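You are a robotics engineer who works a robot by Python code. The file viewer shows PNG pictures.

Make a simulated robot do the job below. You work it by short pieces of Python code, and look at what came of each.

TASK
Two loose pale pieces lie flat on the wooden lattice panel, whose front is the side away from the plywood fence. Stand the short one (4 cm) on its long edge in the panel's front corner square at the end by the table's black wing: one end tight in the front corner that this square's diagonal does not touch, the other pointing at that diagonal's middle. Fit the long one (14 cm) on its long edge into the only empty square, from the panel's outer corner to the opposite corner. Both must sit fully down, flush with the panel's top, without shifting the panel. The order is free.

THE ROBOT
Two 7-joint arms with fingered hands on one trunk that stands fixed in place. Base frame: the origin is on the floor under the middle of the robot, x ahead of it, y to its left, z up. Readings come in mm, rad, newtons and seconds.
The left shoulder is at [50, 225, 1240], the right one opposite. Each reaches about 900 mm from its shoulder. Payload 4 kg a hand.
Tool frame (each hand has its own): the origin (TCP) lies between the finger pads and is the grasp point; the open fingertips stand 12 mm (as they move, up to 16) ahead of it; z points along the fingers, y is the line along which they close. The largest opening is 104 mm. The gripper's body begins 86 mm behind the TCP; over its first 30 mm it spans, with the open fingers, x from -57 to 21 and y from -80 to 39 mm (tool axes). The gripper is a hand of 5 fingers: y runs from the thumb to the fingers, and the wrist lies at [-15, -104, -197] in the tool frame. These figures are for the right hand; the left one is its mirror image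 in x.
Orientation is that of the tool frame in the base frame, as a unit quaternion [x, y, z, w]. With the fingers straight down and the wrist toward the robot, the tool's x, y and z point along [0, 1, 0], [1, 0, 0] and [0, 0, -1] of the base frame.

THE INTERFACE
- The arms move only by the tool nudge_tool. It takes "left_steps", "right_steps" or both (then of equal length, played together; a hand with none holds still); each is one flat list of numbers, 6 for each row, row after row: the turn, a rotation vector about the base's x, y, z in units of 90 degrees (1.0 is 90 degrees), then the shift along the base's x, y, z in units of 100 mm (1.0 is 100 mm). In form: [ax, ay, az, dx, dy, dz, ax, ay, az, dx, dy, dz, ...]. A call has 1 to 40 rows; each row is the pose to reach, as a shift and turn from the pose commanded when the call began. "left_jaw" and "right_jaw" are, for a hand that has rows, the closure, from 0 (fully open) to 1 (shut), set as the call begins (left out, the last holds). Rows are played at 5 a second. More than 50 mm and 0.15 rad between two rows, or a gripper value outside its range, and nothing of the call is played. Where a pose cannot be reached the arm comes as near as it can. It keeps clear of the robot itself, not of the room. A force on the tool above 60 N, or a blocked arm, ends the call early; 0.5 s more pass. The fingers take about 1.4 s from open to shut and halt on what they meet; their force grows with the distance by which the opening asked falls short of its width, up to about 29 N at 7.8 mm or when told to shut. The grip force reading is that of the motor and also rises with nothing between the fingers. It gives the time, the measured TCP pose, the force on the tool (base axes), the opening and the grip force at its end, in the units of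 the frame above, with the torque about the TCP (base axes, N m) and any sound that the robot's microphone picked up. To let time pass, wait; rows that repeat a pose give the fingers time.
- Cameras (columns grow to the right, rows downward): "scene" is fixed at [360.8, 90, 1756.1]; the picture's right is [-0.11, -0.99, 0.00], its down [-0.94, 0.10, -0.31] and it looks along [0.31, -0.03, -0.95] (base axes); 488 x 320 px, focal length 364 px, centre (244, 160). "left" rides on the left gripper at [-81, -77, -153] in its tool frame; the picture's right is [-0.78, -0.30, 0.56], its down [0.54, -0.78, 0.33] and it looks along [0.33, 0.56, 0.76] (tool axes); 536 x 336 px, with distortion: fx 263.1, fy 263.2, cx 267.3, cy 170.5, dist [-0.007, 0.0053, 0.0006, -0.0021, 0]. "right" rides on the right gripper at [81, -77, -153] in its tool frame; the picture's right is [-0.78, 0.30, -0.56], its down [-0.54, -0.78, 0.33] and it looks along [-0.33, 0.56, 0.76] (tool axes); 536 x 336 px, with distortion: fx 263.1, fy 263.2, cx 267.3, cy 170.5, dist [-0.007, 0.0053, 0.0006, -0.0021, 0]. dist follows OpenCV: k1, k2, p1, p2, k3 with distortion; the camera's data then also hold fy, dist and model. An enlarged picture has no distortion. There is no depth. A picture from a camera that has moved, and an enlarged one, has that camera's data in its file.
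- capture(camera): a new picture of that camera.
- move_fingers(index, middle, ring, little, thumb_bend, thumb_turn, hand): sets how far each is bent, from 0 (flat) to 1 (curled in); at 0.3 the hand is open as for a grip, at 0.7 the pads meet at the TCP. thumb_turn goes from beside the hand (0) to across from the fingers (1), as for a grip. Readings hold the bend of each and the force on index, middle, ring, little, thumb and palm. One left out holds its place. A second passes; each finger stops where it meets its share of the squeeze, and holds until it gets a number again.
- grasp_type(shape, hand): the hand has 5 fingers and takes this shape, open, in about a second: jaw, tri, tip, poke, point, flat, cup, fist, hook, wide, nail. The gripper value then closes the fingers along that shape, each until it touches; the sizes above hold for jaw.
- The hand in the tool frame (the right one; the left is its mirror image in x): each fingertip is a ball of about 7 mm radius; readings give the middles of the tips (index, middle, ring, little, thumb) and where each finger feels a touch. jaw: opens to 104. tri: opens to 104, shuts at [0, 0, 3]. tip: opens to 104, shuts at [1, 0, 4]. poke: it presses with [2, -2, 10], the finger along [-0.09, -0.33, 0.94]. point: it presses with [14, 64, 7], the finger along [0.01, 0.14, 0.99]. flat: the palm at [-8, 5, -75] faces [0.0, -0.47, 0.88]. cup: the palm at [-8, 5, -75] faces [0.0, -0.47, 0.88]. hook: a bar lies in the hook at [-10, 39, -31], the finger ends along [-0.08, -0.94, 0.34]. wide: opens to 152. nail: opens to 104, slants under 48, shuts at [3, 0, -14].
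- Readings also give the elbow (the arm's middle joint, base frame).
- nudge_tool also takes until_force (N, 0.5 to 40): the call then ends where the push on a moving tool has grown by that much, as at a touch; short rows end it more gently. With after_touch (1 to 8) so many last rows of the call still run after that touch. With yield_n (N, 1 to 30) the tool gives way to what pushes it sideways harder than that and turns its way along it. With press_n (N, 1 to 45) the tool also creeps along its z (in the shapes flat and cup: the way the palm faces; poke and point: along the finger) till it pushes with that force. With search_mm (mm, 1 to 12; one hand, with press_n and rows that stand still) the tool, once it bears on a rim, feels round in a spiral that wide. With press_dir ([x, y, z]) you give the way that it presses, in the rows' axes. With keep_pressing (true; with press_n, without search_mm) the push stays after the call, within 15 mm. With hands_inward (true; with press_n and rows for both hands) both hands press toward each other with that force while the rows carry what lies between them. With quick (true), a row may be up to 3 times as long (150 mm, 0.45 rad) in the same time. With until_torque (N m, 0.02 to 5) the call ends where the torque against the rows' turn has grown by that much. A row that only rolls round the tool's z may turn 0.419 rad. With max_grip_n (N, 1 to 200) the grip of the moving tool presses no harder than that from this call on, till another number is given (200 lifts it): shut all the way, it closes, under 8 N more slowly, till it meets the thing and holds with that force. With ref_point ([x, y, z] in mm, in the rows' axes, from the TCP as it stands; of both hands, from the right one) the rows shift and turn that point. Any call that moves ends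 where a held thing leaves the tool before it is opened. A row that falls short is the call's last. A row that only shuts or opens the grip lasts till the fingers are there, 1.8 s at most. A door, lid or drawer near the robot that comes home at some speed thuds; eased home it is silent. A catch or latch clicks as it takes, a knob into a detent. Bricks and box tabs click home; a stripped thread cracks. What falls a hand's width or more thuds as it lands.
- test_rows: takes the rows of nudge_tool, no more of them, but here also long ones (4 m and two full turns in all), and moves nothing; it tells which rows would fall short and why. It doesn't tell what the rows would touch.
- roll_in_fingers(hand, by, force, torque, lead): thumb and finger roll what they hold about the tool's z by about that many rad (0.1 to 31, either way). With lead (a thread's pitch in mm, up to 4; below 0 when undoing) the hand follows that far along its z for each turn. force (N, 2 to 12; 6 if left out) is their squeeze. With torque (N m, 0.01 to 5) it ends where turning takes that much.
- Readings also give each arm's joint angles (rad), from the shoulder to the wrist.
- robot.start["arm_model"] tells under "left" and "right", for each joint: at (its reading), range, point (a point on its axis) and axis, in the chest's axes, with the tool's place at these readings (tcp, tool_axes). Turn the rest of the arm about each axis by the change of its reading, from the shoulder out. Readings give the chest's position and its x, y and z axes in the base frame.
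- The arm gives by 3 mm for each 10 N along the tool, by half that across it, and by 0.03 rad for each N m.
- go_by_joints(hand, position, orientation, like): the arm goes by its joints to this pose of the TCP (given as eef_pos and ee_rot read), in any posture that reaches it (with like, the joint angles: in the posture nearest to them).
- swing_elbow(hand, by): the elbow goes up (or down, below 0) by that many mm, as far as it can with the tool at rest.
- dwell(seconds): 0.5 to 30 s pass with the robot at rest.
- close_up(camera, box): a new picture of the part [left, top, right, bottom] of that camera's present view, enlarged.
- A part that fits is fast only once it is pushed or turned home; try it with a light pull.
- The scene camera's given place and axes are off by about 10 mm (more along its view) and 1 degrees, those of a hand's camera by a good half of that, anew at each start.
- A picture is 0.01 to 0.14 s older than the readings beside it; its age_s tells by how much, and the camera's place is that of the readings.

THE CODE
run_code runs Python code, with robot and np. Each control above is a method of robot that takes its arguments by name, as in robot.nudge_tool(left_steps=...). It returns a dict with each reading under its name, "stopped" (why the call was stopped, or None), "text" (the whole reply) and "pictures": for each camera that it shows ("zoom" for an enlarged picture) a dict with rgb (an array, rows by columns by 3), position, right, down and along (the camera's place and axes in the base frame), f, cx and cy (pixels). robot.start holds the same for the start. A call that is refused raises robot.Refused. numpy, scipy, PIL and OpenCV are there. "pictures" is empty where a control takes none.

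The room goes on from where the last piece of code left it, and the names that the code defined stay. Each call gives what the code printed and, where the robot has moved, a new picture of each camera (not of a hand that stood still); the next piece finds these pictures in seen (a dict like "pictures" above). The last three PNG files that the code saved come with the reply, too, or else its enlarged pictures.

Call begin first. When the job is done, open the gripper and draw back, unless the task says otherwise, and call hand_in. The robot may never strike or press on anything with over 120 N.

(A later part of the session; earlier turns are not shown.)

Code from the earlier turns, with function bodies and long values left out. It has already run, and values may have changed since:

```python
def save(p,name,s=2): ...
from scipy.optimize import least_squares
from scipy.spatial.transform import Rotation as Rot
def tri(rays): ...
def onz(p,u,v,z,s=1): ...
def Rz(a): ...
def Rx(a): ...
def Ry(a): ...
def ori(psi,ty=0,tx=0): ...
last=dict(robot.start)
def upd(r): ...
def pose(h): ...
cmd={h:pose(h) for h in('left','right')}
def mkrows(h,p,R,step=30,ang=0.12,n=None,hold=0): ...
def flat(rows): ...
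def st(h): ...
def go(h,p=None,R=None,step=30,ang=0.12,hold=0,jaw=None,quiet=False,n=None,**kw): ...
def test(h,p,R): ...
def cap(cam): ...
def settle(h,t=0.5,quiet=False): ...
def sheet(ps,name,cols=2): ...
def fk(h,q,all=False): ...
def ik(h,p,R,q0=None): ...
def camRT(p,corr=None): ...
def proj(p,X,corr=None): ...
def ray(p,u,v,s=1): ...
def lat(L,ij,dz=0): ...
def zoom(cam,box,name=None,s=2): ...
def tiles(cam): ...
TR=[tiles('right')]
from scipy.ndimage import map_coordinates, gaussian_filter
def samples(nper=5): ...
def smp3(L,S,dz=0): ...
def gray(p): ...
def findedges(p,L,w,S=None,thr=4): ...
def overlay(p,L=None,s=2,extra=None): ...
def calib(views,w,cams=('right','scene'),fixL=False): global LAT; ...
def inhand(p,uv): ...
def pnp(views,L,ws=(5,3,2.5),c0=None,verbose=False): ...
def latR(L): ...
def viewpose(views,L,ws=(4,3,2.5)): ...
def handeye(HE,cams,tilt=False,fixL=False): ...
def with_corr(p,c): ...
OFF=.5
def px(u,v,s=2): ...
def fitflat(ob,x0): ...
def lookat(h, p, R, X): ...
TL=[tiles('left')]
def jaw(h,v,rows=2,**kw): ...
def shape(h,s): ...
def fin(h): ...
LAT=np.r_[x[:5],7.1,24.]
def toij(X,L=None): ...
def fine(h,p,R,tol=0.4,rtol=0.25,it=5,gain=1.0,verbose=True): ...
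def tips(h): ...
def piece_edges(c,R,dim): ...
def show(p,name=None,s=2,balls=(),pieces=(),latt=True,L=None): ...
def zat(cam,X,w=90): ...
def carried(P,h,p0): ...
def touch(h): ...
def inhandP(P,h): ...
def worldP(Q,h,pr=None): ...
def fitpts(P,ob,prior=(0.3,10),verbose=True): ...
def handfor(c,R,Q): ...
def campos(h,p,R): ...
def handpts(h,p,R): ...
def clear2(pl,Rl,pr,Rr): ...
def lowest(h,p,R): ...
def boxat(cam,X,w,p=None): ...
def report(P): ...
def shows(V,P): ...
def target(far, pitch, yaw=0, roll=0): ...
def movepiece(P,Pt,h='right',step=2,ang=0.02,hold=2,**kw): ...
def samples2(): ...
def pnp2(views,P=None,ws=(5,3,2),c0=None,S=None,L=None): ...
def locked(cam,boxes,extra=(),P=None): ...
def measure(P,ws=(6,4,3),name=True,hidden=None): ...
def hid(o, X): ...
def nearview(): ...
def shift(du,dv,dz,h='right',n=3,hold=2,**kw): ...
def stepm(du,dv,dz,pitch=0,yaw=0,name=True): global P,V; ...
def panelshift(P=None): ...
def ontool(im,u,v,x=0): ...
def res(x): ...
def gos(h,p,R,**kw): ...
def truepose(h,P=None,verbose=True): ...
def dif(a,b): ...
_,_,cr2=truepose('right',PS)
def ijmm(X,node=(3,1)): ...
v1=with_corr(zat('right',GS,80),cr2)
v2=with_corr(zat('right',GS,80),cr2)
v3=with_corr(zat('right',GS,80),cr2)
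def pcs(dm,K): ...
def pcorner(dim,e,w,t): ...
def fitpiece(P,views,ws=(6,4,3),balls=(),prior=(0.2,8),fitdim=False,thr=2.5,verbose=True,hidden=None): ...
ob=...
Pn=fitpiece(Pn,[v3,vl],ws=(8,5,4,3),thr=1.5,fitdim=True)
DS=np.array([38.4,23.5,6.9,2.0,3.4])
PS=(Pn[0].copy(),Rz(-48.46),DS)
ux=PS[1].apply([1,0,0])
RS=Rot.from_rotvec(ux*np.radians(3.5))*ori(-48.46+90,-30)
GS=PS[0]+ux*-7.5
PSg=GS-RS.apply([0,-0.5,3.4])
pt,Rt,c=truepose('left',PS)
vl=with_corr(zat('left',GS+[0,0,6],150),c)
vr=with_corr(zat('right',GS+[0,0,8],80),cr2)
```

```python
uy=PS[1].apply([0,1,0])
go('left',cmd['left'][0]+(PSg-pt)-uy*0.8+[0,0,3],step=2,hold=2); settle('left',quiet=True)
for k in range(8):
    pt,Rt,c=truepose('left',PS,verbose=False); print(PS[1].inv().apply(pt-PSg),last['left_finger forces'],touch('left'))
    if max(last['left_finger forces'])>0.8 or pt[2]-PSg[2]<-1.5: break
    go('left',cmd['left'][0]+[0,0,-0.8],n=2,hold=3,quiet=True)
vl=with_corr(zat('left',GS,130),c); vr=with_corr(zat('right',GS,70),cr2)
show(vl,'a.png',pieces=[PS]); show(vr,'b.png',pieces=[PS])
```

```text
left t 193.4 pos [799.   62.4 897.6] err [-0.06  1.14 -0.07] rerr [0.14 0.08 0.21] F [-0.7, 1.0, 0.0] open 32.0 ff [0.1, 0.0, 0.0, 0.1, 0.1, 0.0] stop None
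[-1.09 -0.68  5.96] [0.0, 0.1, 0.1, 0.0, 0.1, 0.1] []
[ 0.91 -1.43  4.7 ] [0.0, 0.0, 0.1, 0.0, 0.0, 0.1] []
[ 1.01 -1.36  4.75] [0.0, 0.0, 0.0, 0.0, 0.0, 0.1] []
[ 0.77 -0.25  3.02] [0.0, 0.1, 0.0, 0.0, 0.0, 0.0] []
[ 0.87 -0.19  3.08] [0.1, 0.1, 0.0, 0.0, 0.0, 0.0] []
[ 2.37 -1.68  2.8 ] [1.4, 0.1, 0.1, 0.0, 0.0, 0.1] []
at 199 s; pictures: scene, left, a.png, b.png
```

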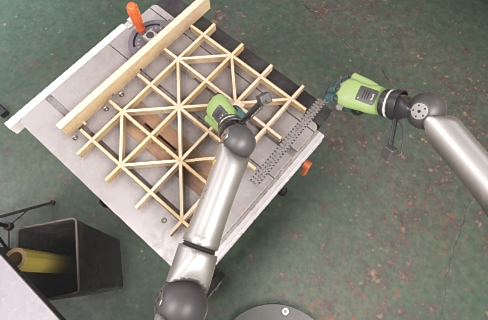

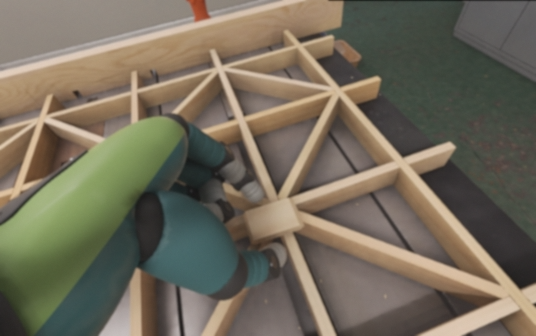

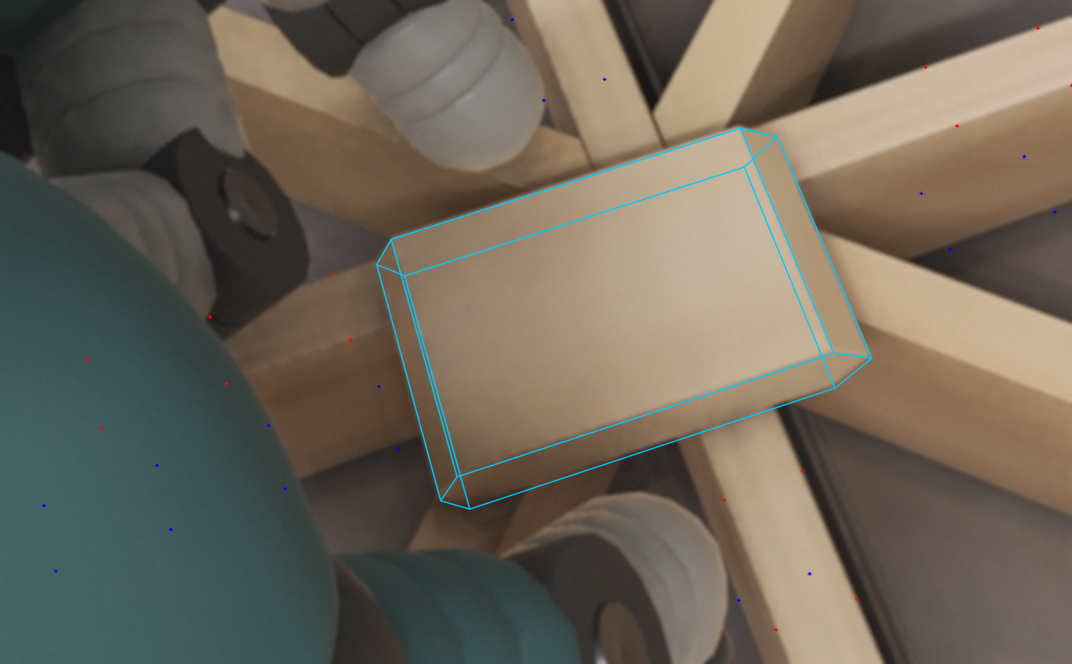

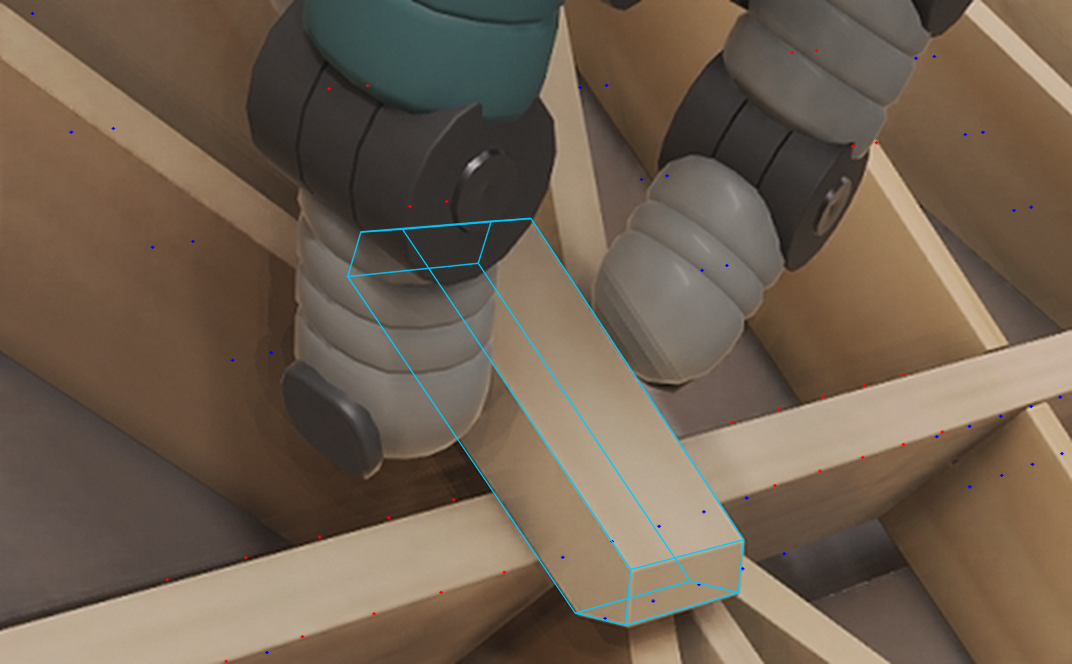

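```python
go('left',cmd['left'][0]+[0,0,12],step=4,hold=2)
def bardist(Q):
    # horizontal distance to nearest bar edge, star at origin, plain crossings at +-pitch
    i,j=Q[...,0],Q[...,1]; pch=LAT[4]
    D=np.minimum.reduce([abs(i),abs(j),abs(i-j)/2**.5,abs(i+j)/2**.5,abs(abs(i)-pch),abs(abs(j)-pch)])
    return D-3.5
from scipy.spatial import ConvexHull
gx,gy=np.meshgrid(np.linspace(-17.2,15.8,34),np.linspace(-11.7,11.7,25)); GG=np.c_[gx.ravel(),gy.ravel()]
def margin(ci,cj,th):
    R=np.array([[np.cos(th),-np.sin(th)],[np.sin(th),np.cos(th)]]); Q=GG@R.T; m=bardist(Q+[ci,cj])<0
    if m.sum()<4: return -9
    try: return -ConvexHull(Q[m]).equations[:,2].max()
    except Exception: return -9
def grip(ci,cj,th):
    R=np.array([[np.cos(th),-np.sin(th)],[np.sin(th),np.cos(th)]]); best=(-9,0)
    for x0 in np.arange(-12,11,1.):
        Q=np.array([[x0,y] for y in(-21,-17.5,17,20.5)])@R.T+[ci,cj]; d_=bardist(Q).min()
        if d_>best[0]: best=(d_,x0)
    return best
out=[]
for thd in range(-45,46,5):
    for ci in range(-40,25,2):
        for cj in range(-40,26,2):
            g=grip(ci,cj,np.radians(thd))
            if g[0]>6.8:
                m=margin(ci,cj,np.radians(thd))
                if m>3.8: out.append((round(np.hypot(ci+6.5,cj+11.7)+abs(thd)*.3,1),ci,cj,thd,round(g[0],1),g[1],round(m,1)))
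out.sort(); print(len(out))
for o in out[:45]: print([float(a) for a in o])
```

```text
left t 200.5 pos [797.6  62.7 905.7] err [-1.46  1.44  0.03] rerr [0.11 0.09 0.31] F [-0.5, 0.3, 0.3] open 31.3 ff [0.0, 0.0, 0.1, 0.1, 0.0, 0.1] stop None
743
[21.0, -12.0, -24.0, 25.0, 7.0, -12.0, 8.1]
[21.1, -24.0, 0.0, 0.0, 7.1, -12.0, 8.5]
[21.3, -12.0, -26.0, 20.0, 7.1, -12.0, 8.1]
[21.4, -24.0, -6.0, -10.0, 7.0, -12.0, 8.4]
[21.5, -24.0, -2.0, -5.0, 6.9, -12.0, 8.5]
[21.8, -26.0, -2.0, 0.0, 7.1, -12.0, 7.7]
[21.9, -14.0, -24.0, 25.0, 7.0, -12.0, 8.3]
[22.1, -16.0, -30.0, 5.0, 7.1, -12.0, 9.1]
[22.1, -14.0, -26.0, 20.0, 7.3, -12.0, 8.1]
[22.4, -24.0, -8.0, -15.0, 7.4, -12.0, 8.4]
[22.4, -14.0, -28.0, 15.0, 7.3, -12.0, 8.1]
[22.5, -26.0, -4.0, -5.0, 7.8, -12.0, 7.9]
[22.5, -12.0, -24.0, 30.0, 7.5, -12.0, 8.1]
[22.7, -26.0, 0.0, 0.0, 8.5, -12.0, 8.1]
[22.8, -28.0, -4.0, 0.0, 7.1, -12.0, 6.9]
[22.8, -26.0, -8.0, -10.0, 7.0, -12.0, 7.7]
[23.0, -16.0, -24.0, 25.0, 7.0, -12.0, 8.7]
[23.1, -18.0, -30.0, 5.0, 7.1, -12.0, 9.9]
[23.2, -16.0, -26.0, 20.0, 7.3, -12.0, 8.5]
[23.2, -14.0, -22.0, 35.0, 8.3, -12.0, 8.1]
[23.3, -26.0, -6.0, -10.0, 8.4, -12.0, 8.1]
[23.3, -26.0, -2.0, -5.0, 8.3, -12.0, 8.2]
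[23.3, -18.0, -32.0, 0.0, 7.1, -12.0, 9.8]
[23.4, -16.0, -28.0, 15.0, 7.8, -12.0, 8.4]
[23.4, -14.0, -24.0, 30.0, 8.7, -12.0, 7.8]
[23.6, -28.0, -2.0, 0.0, 8.5, -12.0, 7.3]
[23.6, -16.0, -30.0, 10.0, 7.4, -12.0, 8.4]
[23.6, -14.0, -26.0, 25.0, 8.1, -12.0, 7.5]
[23.7, -28.0, -6.0, -5.0, 7.8, -12.0, 6.8]
[23.8, -26.0, 2.0, 0.0, 7.5, -12.0, 7.7]
[23.9, -14.0, -28.0, 20.0, 7.1, -12.0, 7.3]
[24.0, -26.0, -4.0, -10.0, 7.8, -12.0, 8.1]
[24.2, -30.0, -6.0, 0.0, 7.1, -12.0, 6.2]
[24.2, -26.0, 0.0, -5.0, 6.9, -12.0, 7.7]
[24.2, -20.0, -30.0, 5.0, 7.1, -12.0, 10.5]
[24.3, -28.0, -4.0, -5.0, 9.2, -12.0, 7.4]
[24.3, -26.0, -8.0, -15.0, 8.0, -12.0, 7.7]
[24.3, -18.0, -24.0, 25.0, 7.0, -12.0, 7.7]
[24.4, -18.0, -28.0, 15.0, 7.8, -12.0, 8.6]
[24.4, -18.0, -26.0, 20.0, 7.3, -12.0, 8.7]
[24.5, -28.0, 0.0, 0.0, 9.9, -12.0, 7.8]
[24.5, -16.0, -24.0, 30.0, 8.7, -12.0, 8.1]
[24.5, -16.0, -22.0, 35.0, 8.6, -12.0, 8.1]
[24.6, -18.0, -30.0, 10.0, 8.4, -12.0, 9.0]
[24.6, -16.0, -20.0, 40.0, 8.2, -12.0, 8.3]
at 201 s; pictures: scene, left
```

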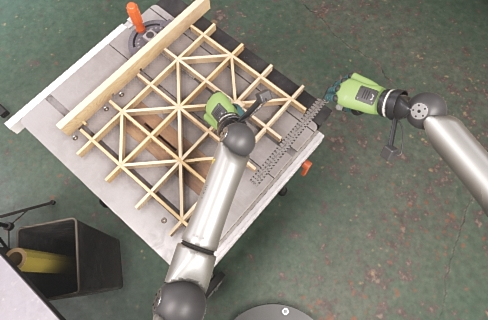

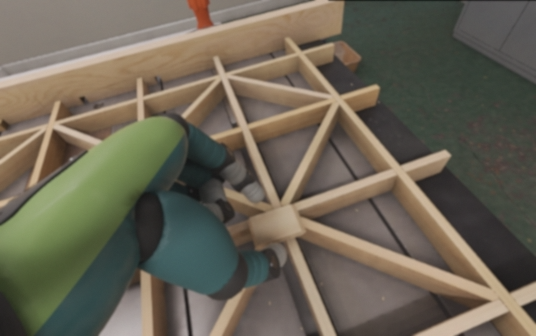

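```python
RS=Rot.from_rotvec(ux*np.radians(9))*ori(-48.46+90,-28)
GS=PS[0]+ux*-7.0; GS[2]=LAT[2]+6.0
PSg=GS-RS.apply([0,0.2,3.4]); print(test('left',PSg,RS).split('\n')[0])
pt,Rt,c=truepose('left',PS)
go('left',cmd['left'][0]+(PSg-pt)+[0,0,8],RS,step=2,ang=.03,hold=2,jaw=0.69); settle('left',quiet=True)
def servo(h,goal,P=None,tol=0.8,it=5,gain=0.8,fmax=0.6,frame=None):
    for k in range(it+1):
        pt,Rt,c=truepose(h,P,verbose=False); e=goal-pt; ff=max(last[h+'_finger forces'])
        print('  err',-e if frame is None else frame.inv().apply(-e),'ff',last[h+'_finger forces'])
        if np.linalg.norm(e)<tol or ff>fmax or k==it: break
        go(h,cmd[h][0]+gain*e,step=1.5,hold=3,quiet=True)
    return pt,Rt,c
pt,Rt,c=servo('left',PSg+[0,0,4],PS,it=2,frame=PS[1])
pt,Rt,c=servo('left',PSg+[0,0,1],PS,it=4,frame=PS[1]); print(touch('left')); fin('left')
vl=with_corr(zat('left',GS,130),c); vr=with_corr(zat('right',GS,70),cr2)
show(vl,'a.png',pieces=[PS]); show(vr,'b.png',pieces=[PS])
```

```text
every row is in reach
true-read [-0.12 -0.5   0.13] [ 0.    0.06 -0.03] 0.29 456
left t 201.8 pos [798.1  61.2 900.5] err [-2.39  0.44  0.53] rerr [-0.19 -0.02 -0.02] F [-1.0, 0.1, -0.2] open 30.5 ff [0.1, 0.1, 0.0, 0.0, 0.1, 0.1] stop None
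  err [-0.97 -1.56  4.86] ff [0.0, 0.0, 0.1, 0.0, 0.0, 0.0]
  err [ 1.34  0.36 -0.49] ff [0.1, 0.1, 0.0, 0.0, 0.0, 0.1]
  err [ 0.59  2.16 -0.2 ] ff [0.0, 0.1, 0.1, 0.0, 0.0, 0.0]
  err [0.6  2.16 2.82] ff [0.0, 0.1, 0.1, 0.0, 0.0, 0.0]
  err [-0.37 -0.27  0.07] ff [0.0, 0.0, 0.0, 0.1, 0.0, 0.0]
[]
tip open 30.5 bend [0.56, 0.93, 0.95, 0.96, 0.58, 1.0] tips [[0.2, 23.4, 3.9], [7.4, -3.8, -48.0], [25.1, -7.0, -54.9], [36.4, -7.7, -61.9], [0.4, -24.0, 2.4]] f [0.0, 0.0, 0.0, 0.1, 0.0, 0.0] 0.0
at 206 s; pictures: scene, left, a.png, b.png
```

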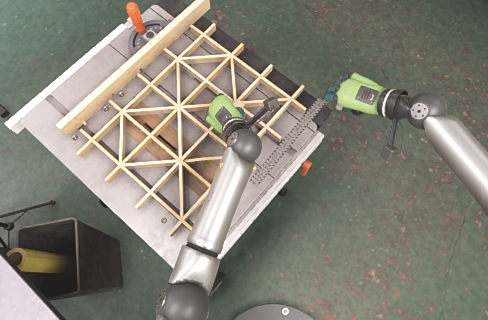

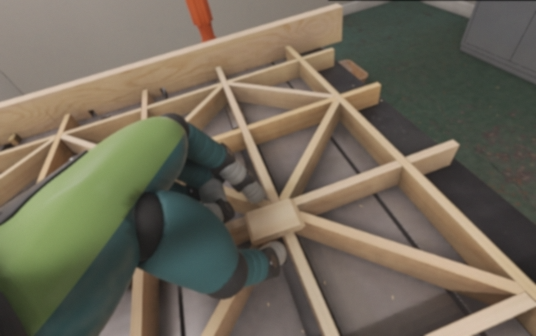

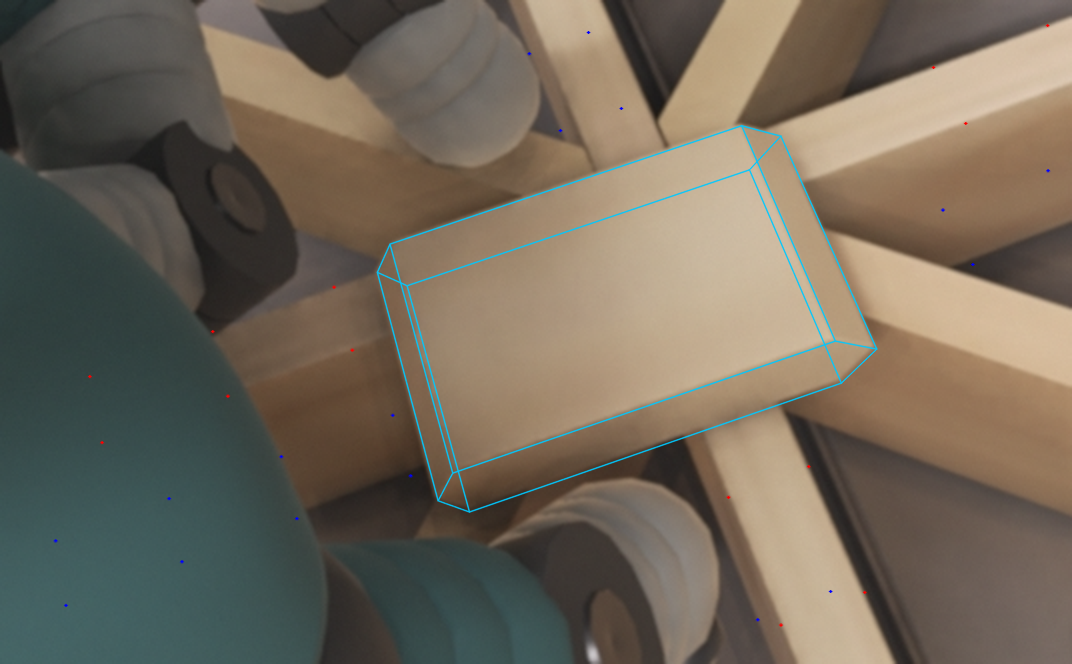

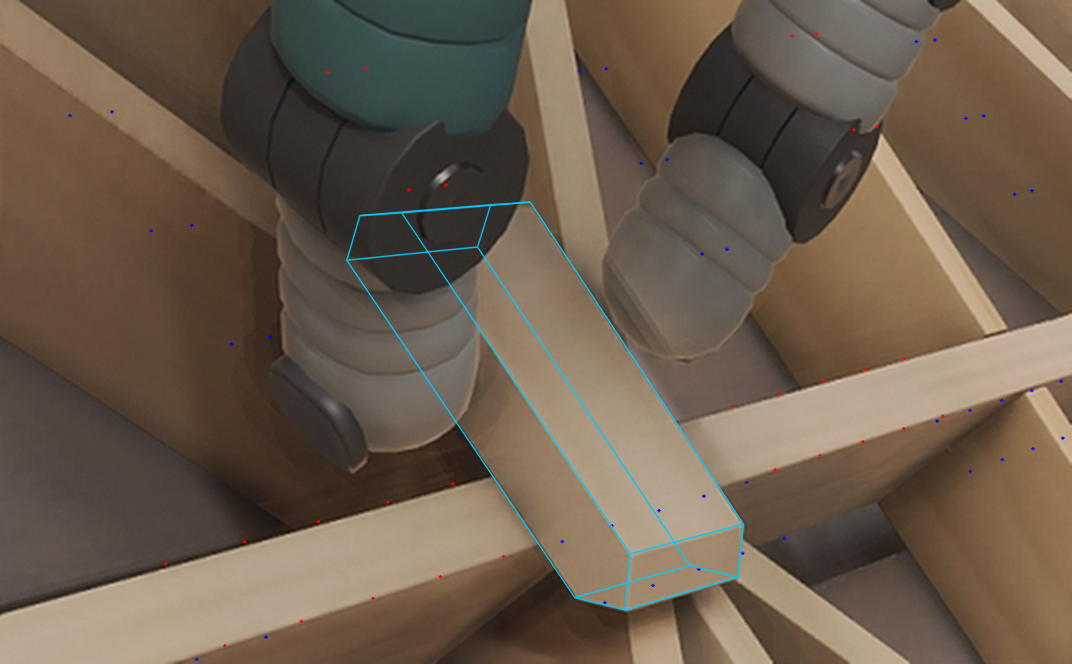

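```python
for k in range(7):
    go('left',cmd['left'][0]+[0,0,-0.7],n=2,hold=3,quiet=True)
    pt,Rt,c=truepose('left',PS,verbose=False); print(PS[1].inv().apply(pt-PSg),last['left_finger forces'],touch('left'))
    if max(last['left_finger forces'])>0.5 or pt[2]-PSg[2]<-1.2: break
print([ijmm(pt+Rt.apply(t)) for t in ([0,23.5,3.8],[0,-23.5,3])])
vl=with_corr(zat('left',GS,130),c); vr=with_corr(zat('right',GS,70),cr2)
show(vl,'a.png',pieces=[PS]); show(vr,'b.png',pieces=[PS])
```

```text
[-0.31 -0.1   1.32] [0.0, 0.0, 0.1, 0.0, 0.0, 0.0] []
[-1.6  -0.63  0.46] [0.1, 0.0, 0.0, 0.0, 0.0, 0.0] []
[-2.16  1.92 -1.02] [0.0, 0.0, 0.0, 0.0, 0.0, 0.0] []
[-1.77  1.1  -0.04] [2.3, 0.0, 0.0, 0.0, 0.0, 0.0] []
[array([-14.34,  12.73,   9.26]), array([-16.14, -33.76,   2.61])]
at 210 s; pictures: scene, a.png, b.png
```

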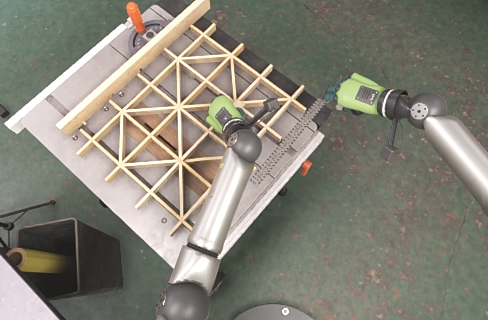

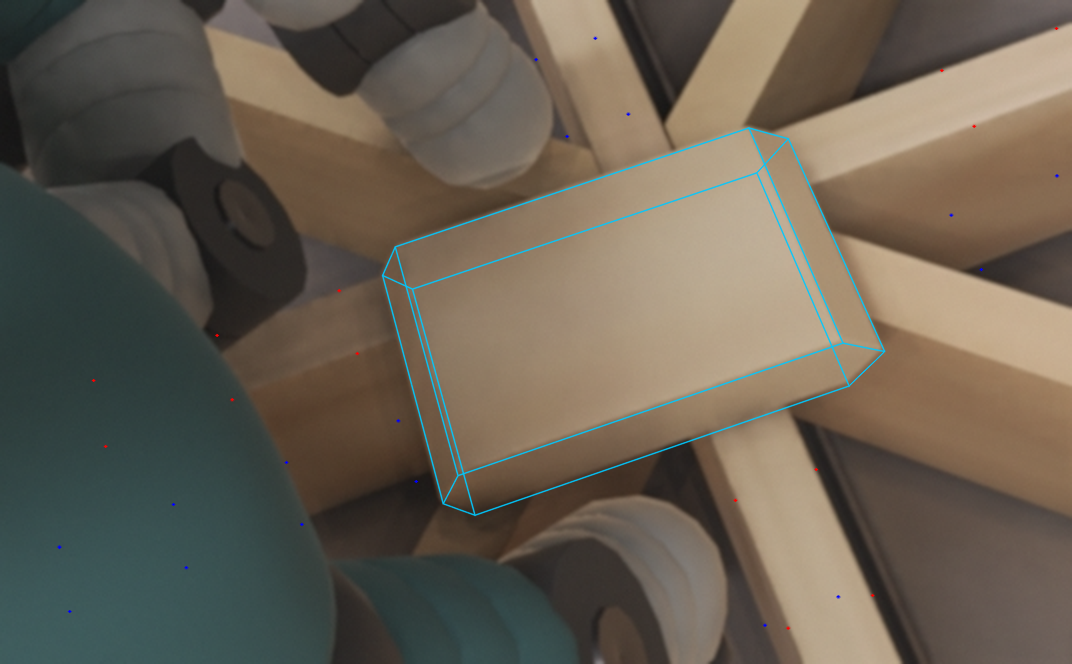

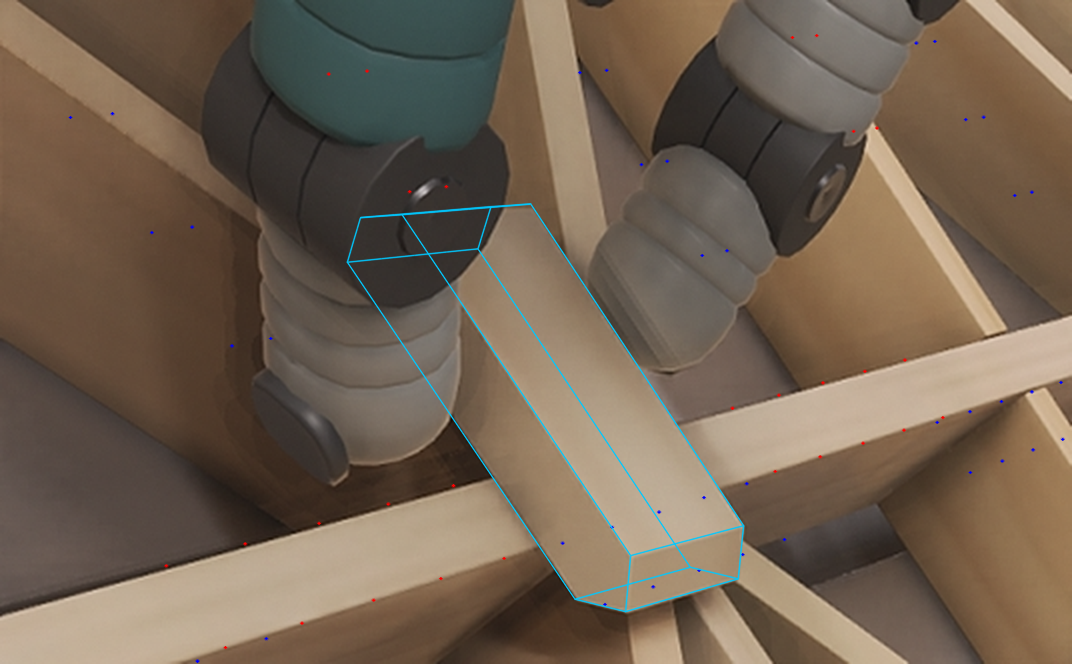

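```python
MOUNT={}
for h,T in(('left',TL),('right',TR)):
    os_=[];rs=[]
    for t in T:
        v=t[0]; M,o=camRT(v,np.zeros(6)); p,R=v['tcp']; os_.append(R.inv().apply(o-p)); rs.append((R.inv()*Rot.from_matrix(M)).as_quat())
    MOUNT[h]=(np.mean(os_,0),Rot.from_quat(rs).mean()); print(MOUNT[h][0],np.std(os_,0))
def truepose(h,P=None,verbose=True):
    bx=[[0,0,268,168],[0,168,268,336]] if h=='right' else [[268,0,536,168],[268,168,536,336]]
    base=cap(h); zs=[zoom(h,b) for b in bx]
    c0,_,_,_=pnp2([base],P,(7,5)); c,m,n,cov=pnp2([base]+zs,P,(4,3,2),c0=c0)
    Mn,on=camRT(base,np.zeros(6)); R=Rot.from_matrix(Mn)*MOUNT[h][1].inv(); p=on-R.apply(MOUNT[h][0])
    M1,o1=camRT(base,c); M0,o0=camRT(base); dR=Rot.from_matrix(M1@M0.T)
    pt=o1+dR.apply(p-o0)
    if verbose: print('true-read',pt-p,dR.as_rotvec(degrees=True),'pic-last',p-pose(h)[0],round(m,2),n)
    return pt,dR*R,c
pt,Rt,c=truepose('left',PS); print(PS[1].inv().apply(pt-PSg),[ijmm(pt+Rt.apply(t)) for t in ([0,23.5,3.8],[0,-23.5,3])])
```

```text
[ -81.98  -77.34 -153.61] [0.99 1.14 0.48]
[  80.95  -75.97 -151.99] [0.7  0.91 0.63]
true-read [-0.83  0.65  0.01] [0.06 0.09 0.02] pic-last [-0.04 -1.04 -0.7 ] 0.29 438
[-1.01  0.38 -0.72] [array([-13.6 ,  11.99,   8.58]), array([-15.41, -34.51,   1.92])]
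at 210 s; pictures: 688_zoom.png, 689_zoom.png
```

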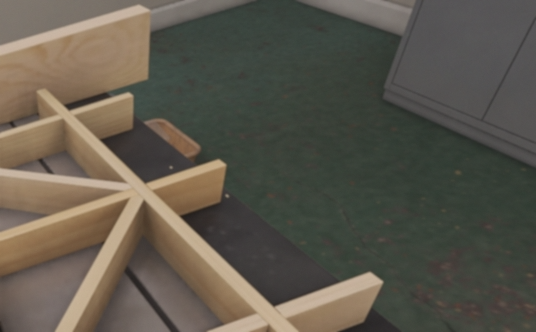

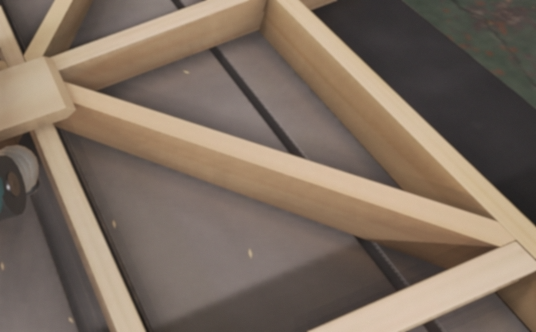

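```python
MOUNT['left']=(np.array([-81.3,-77.1,-153.2]),MOUNT['left'][1]); MOUNT['right']=(np.array([81.,-76.8,-152.8]),MOUNT['right'][1])
go('left',cmd['left'][0]+ux*0.7+[0,0,0.9],n=2,hold=3)
pt,Rt,c=truepose('left',PS); print(PS[1].inv().apply(pt-PSg))
jaw('left',1.0,rows=8,max_grip_n=4); st('left'); fin('left'); print(touch('left'))
pt,Rt,c=truepose('left',PS); print(PS[1].inv().apply(pt-PSg))
vl=with_corr(zat('left',GS,130),c); vr=with_corr(zat('right',GS,70),cr2)
show(vl,'a.png',pieces=[PS]); show(vr,'b.png',pieces=[PS])
```

```text
left t 211.6 pos [799.2  60.4 891.5] err [-0.68  0.09 -0.82] rerr [-0.09 -0.07  0.  ] F [-0.6, 0.0, -0.2] open 34.1 ff [0.1, 0.1, 0.0, 0.1, 0.0, 0.1] stop None
true-read [-0.69 -0.27 -0.11] [-0.05  0.07  0.  ] pic-last [0.3  1.08 0.35] 0.3 436
[ 0.3  -0.42 -0.4 ]
left t 213.7 pos [799.9  61.5 891.8] err [ 0.02  1.19 -0.52] rerr [-0.09 -0.07  0.  ] F [-0.7, -0.5, 2.1] open 17.7 ff [4.7, 0.1, 0.0, 0.1, 4.3, 0.0] stop None
tip open 17.7 bend [0.61, 0.97, 0.98, 1.0, 0.63, 1.0] tips [[0.1, 16.7, 4.1], [7.9, -4.3, -52.5], [25.1, -5.8, -60.0], [36.0, -8.7, -66.1], [-0.4, -17.9, 2.7]] f [4.7, 0.1, 0.0, 0.1, 4.3, 0.0] 2.7
['left_touch: [[-0.6, 13.4, 6.0], -, -, -, [-0.2, -12.2, 4.5]]']
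true-read [-0.8  -0.06 -0.13] [0.01 0.02 0.  ] pic-last [-0.32 -0.09  0.97] 0.29 434
[ 0.18 -0.34  0.5 ]
at 214 s; pictures: scene, left, a.png, b.png
```

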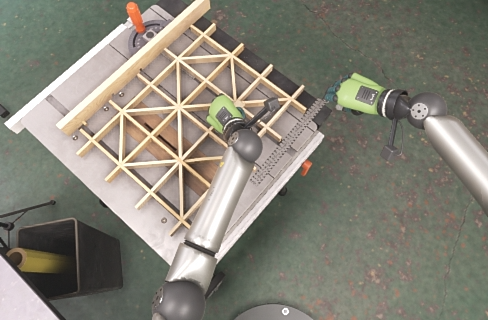

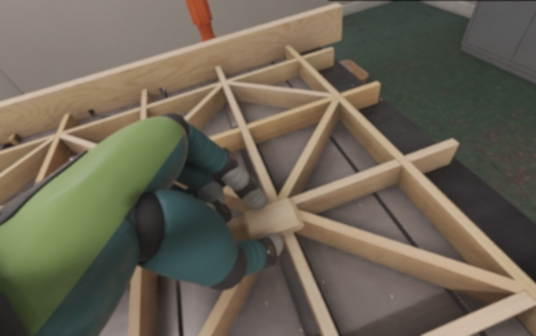

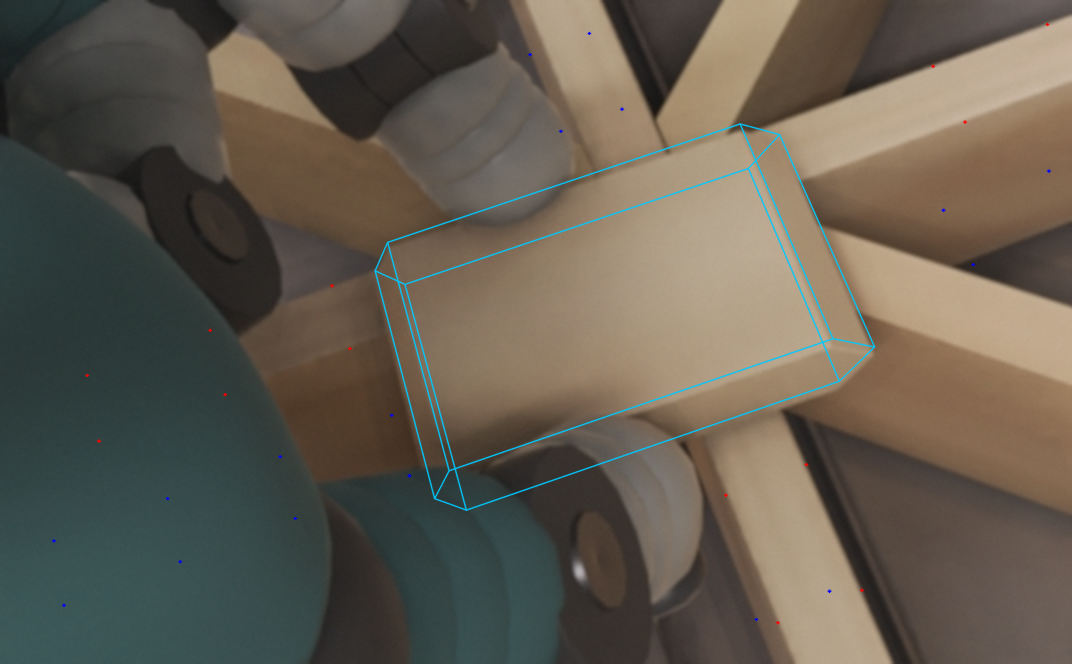

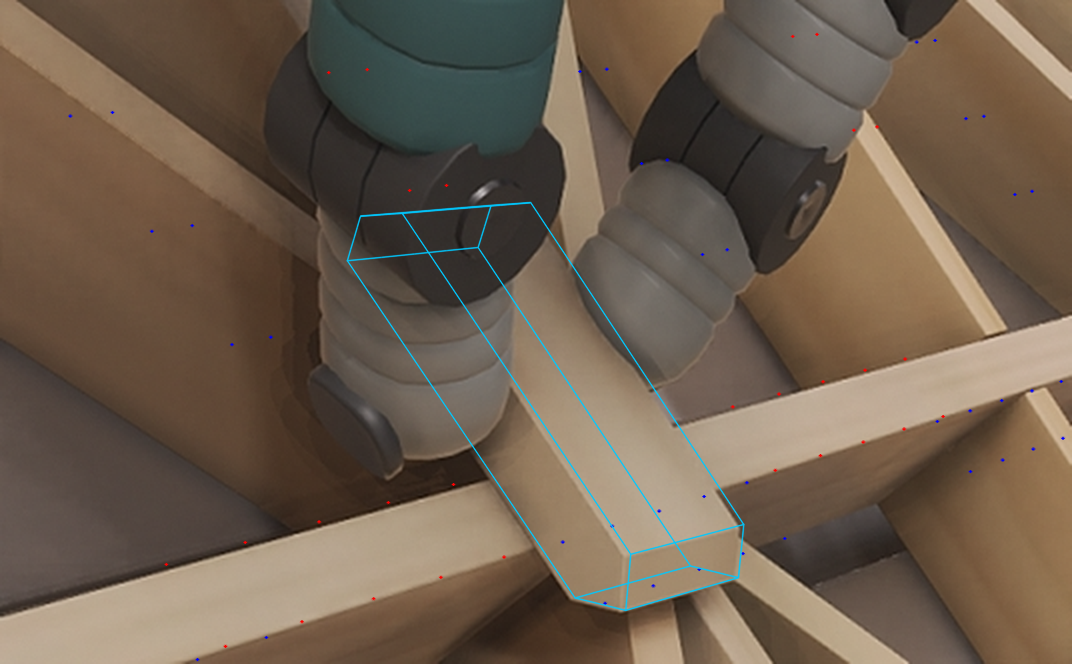

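```python
go('left',cmd['left'][0]+[0,0,3],n=4,hold=3); fin('left'); print(touch('left'))
pt,Rt,c=truepose('left',PS); print(PS[1].inv().apply(pt-PSg))
vl=with_corr(zat('left',GS,130),c); vr=with_corr(zat('right',GS,70),cr2)
show(vl,'a.png',pieces=[PS]); show(vr,'b.png',pieces=[PS])
```

```text
left t 215.2 pos [799.5  61.4 893.9] err [-0.38  1.09 -1.42] rerr [-0.09 -0.07  0.  ] F [0.4, 0.9, 0.5] open 17.6 ff [3.8, 0.0, 0.0, 0.1, 3.8, 0.0] stop None
tip open 17.6 bend [0.61, 0.97, 0.98, 1.0, 0.63, 1.0] tips [[0.1, 16.7, 4.1], [7.9, -4.3, -52.5], [25.1, -5.8, -60.0], [36.0, -8.7, -66.1], [-0.4, -17.9, 2.7]] f [3.8, 0.0, 0.0, 0.1, 3.8, 0.0] 3.0
['left_touch: [[0.2, 12.3, 4.9], -, -, -, [-0.3, -12.7, 4.0]]']
true-read [-0.21  0.27  0.73] [0.01 0.05 0.04] pic-last [ 0.22 -0.33 -0.38] 0.29 431
[0.66 0.2  2.11]
at 215 s; pictures: scene, a.png, b.png
```

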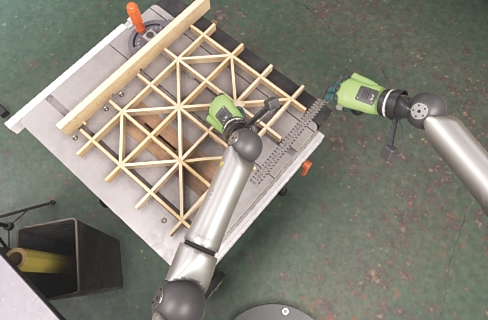

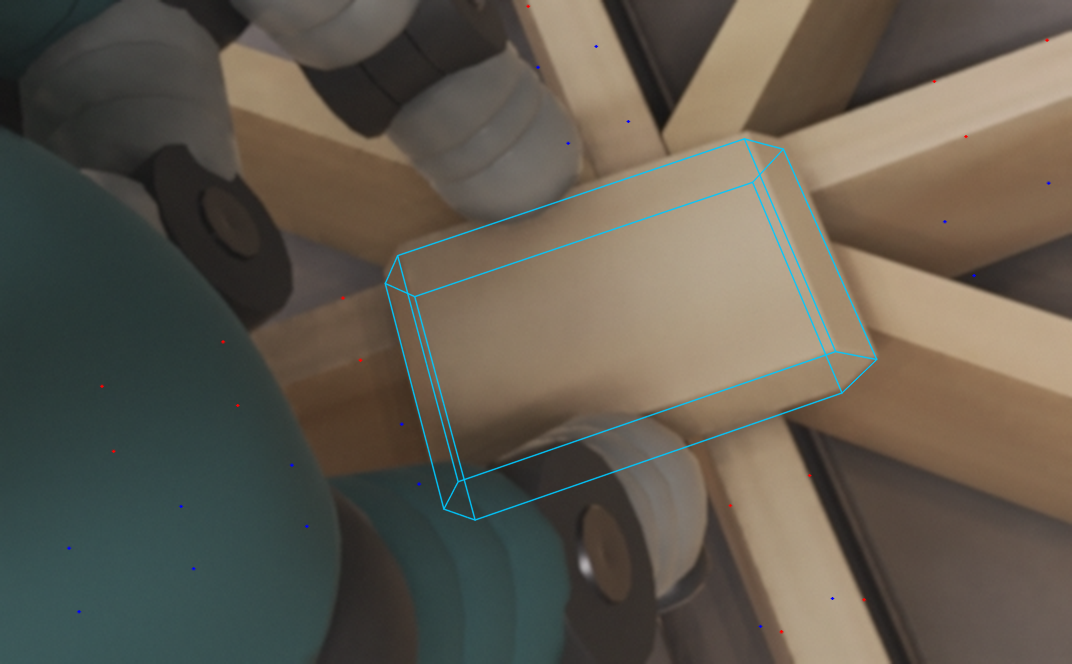

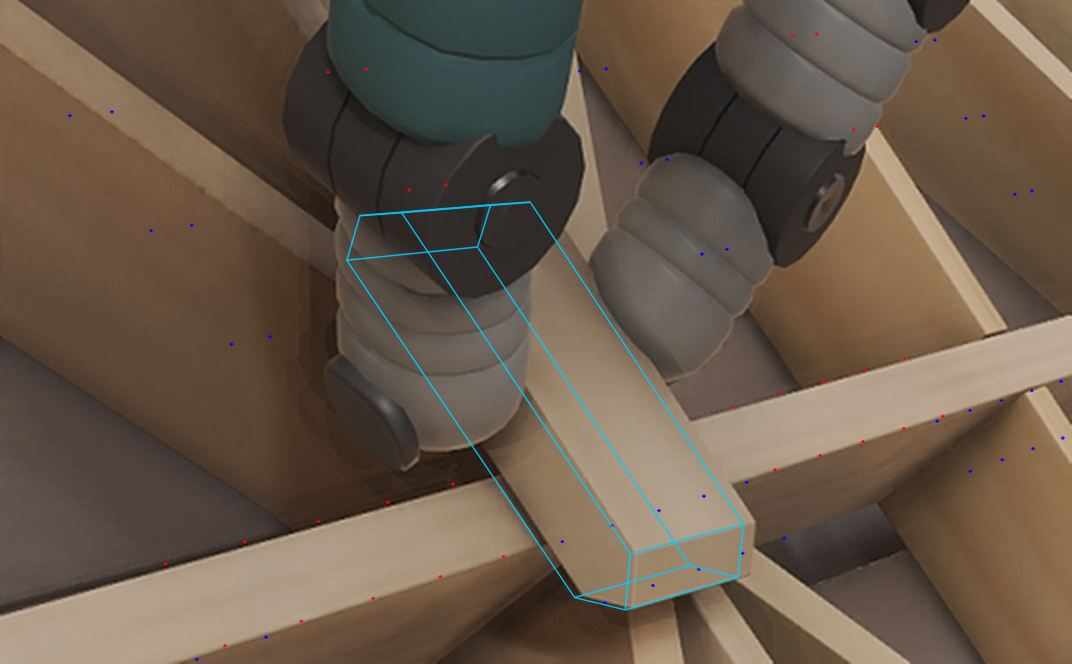

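```python
go('left',cmd['left'][0]+[0,0,2.5],n=3,hold=5); fin('left'); print(touch('left'))
pt,Rt,c=truepose('left',PS); print(PS[1].inv().apply(pt-PSg))
vl=with_corr(zat('left',GS,130),c); vr=with_corr(zat('right',GS,70),cr2)
P4=(PS[0]+(pt-PSg)-[0,0,.5],PS[1],DS)
P4=fitpiece(P4,[vl,vr],ws=(10,6,4,3),balls=['left'],thr=1.5)
print(ijmm(P4[0]),P4[1].as_euler('ZYX',degrees=True),[P4[1].inv().apply(pt+Rt.apply(t)-P4[0]) for t in ([0,16.7,4.0],[0,-17.9,2.8])])
show(vl,'a.png',pieces=[P4]); show(vr,'b.png',pieces=[P4])
```

```text
left t 216.9 pos [800.2  60.8 897. ] err [ 0.32  0.49 -0.82] rerr [-0.09 -0.07  0.  ] F [0.2, -0.6, 0.4] open 18.4 ff [4.2, 0.0, 0.1, 0.0, 4.3, 0.0] stop None
tip open 18.4 bend [0.61, 0.97, 0.99, 1.0, 0.63, 1.0] tips [[0.1, 16.7, 4.1], [7.9, -4.3, -52.5], [24.7, -5.8, -61.8], [35.6, -7.3, -67.2], [0.2, -17.3, 3.4]] f [4.2, 0.0, 0.1, 0.0, 4.3, 0.0] 2.7
['left_touch: [[0.8, 12.8, 4.4], -, -, -, [0.6, -11.2, 3.4]]']
true-read [-1.37  1.25  0.02] [-0.02  0.06 -0.07] pic-last [ 0.68 -0.81  0.39] 0.28 426
[0.74 0.13 5.27]
fit n 129 med 0.25 d [-0.33  0.28 -0.5 ] rot [ 0.4   0.25 -0.46] dim [38.4 23.5  6.9  2.   3.4]
[ -6.09 -11.3    8.19] [-48.92   0.25   0.4 ] [array([-6.56, 16.09,  5.  ]), array([ -6.78, -18.28,   0.86])]
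at 217 s; pictures: scene, left, a.png, b.png
```

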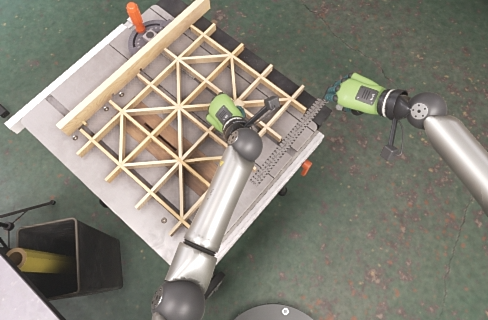

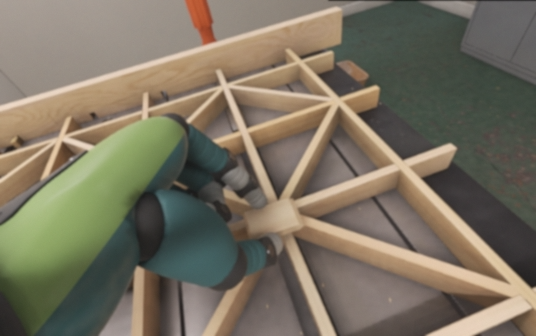

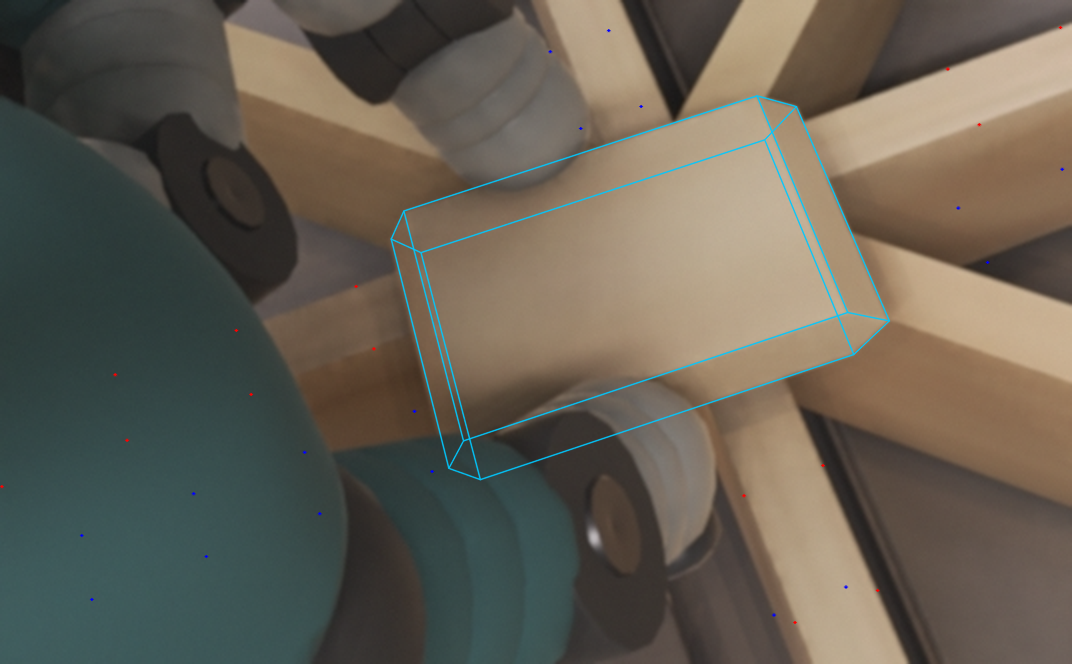

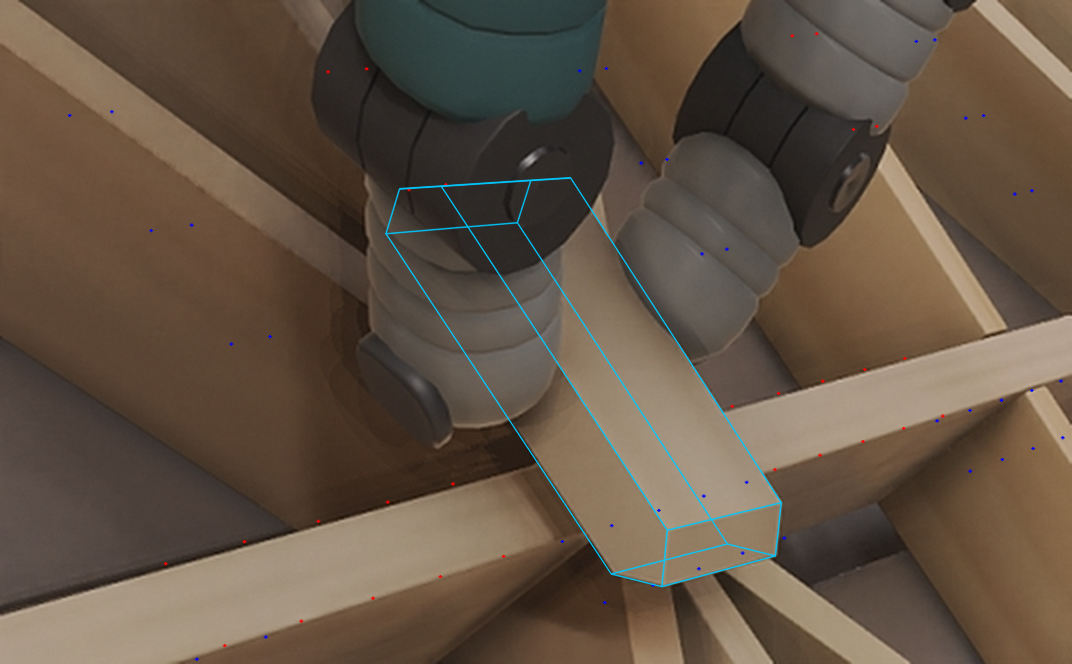

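```python
def fromij(i,j,z,node=(3,1)): return lat(LAT,np.array(node)+np.array([i,j])/LAT[4],[z])[0]
Ri=Rz(np.degrees(LAT[3]))
Pt=(fromij(-29,0.8,11.5),Ri,DS)
go('left',cmd['left'][0]+[0,0,3.3],n=2,quiet=True); P4=(P4[0]+[0,0,3.3],P4[1],DS)
P4=movepiece(P4,Pt,'left',step=3)
P4=movepiece(P4,(fromij(-29,0.8,6.0),Ri,DS),'left',step=1.5); settle('left',quiet=True); fin('left')
def both(P,wl=130,wr=70,ws=(10,6,4,3),balls=('left',),name=True,hidden=None):
    global pt,Rt,c,cr2,vl,vr
    pt,Rt,c=truepose('left',P,verbose=False); _,_,cr2=truepose('right',P,verbose=False)
    vl=with_corr(zat('left',P[0],wl),c); vr=with_corr(zat('right',P[0],wr),cr2)
    if ws: P=fitpiece(P,[vl,vr],ws=ws,balls=balls,thr=1.5,hidden=hidden)
    if name: show(vl,'a.png',pieces=[P]); show(vr,'b.png',pieces=[P])
    return P
P4=both(P4); print(ijmm(P4[0]),P4[1].as_euler('ZYX',degrees=True))
```

```text
left t 219.3 pos [794.1  74.9 901.4] err [0. 0. 0.] rerr [0. 0. 0.] F [0.3, 0.7, -0.6] open 3.0 ff [0.7, 0.0, 0.0, 0.1, 0.3, 0.0] stop stopped in row 7 (left hand): the held thing left the tool; the commanded pose is now the measured one
left t 220.8 pos [796.3  73.5 899.9] err [ 2.2 -1.4  4. ] rerr [ 0.   -0.28 -0.01] F [0.6, -0.3, 7.3] open 0.2 ff [9.4, 0.1, 0.0, 0.1, 0.0, 0.0] stop None
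tip open 0.2 bend [0.69, 0.98, 1.0, 1.0, 0.7, 1.0] tips [[-2.0, 3.8, 2.9], [9.8, -3.0, -55.4], [25.0, -6.5, -61.5], [36.3, -6.2, -68.2], [-0.1, -7.3, 3.3]] f [9.6, 0.0, 0.1, 0.0, 0.0, 0.0] 4.0
fit n 31 med 0.45 d [-0.67  1.65 -0.64] rot [ 0.73  1.84 -5.23] dim [38.4 23.5  6.9  2.   3.4]
[-29.67   2.45   5.36] [-51.87   1.87   0.64]
at 221 s; pictures: scene, left, a.png, b.png
```

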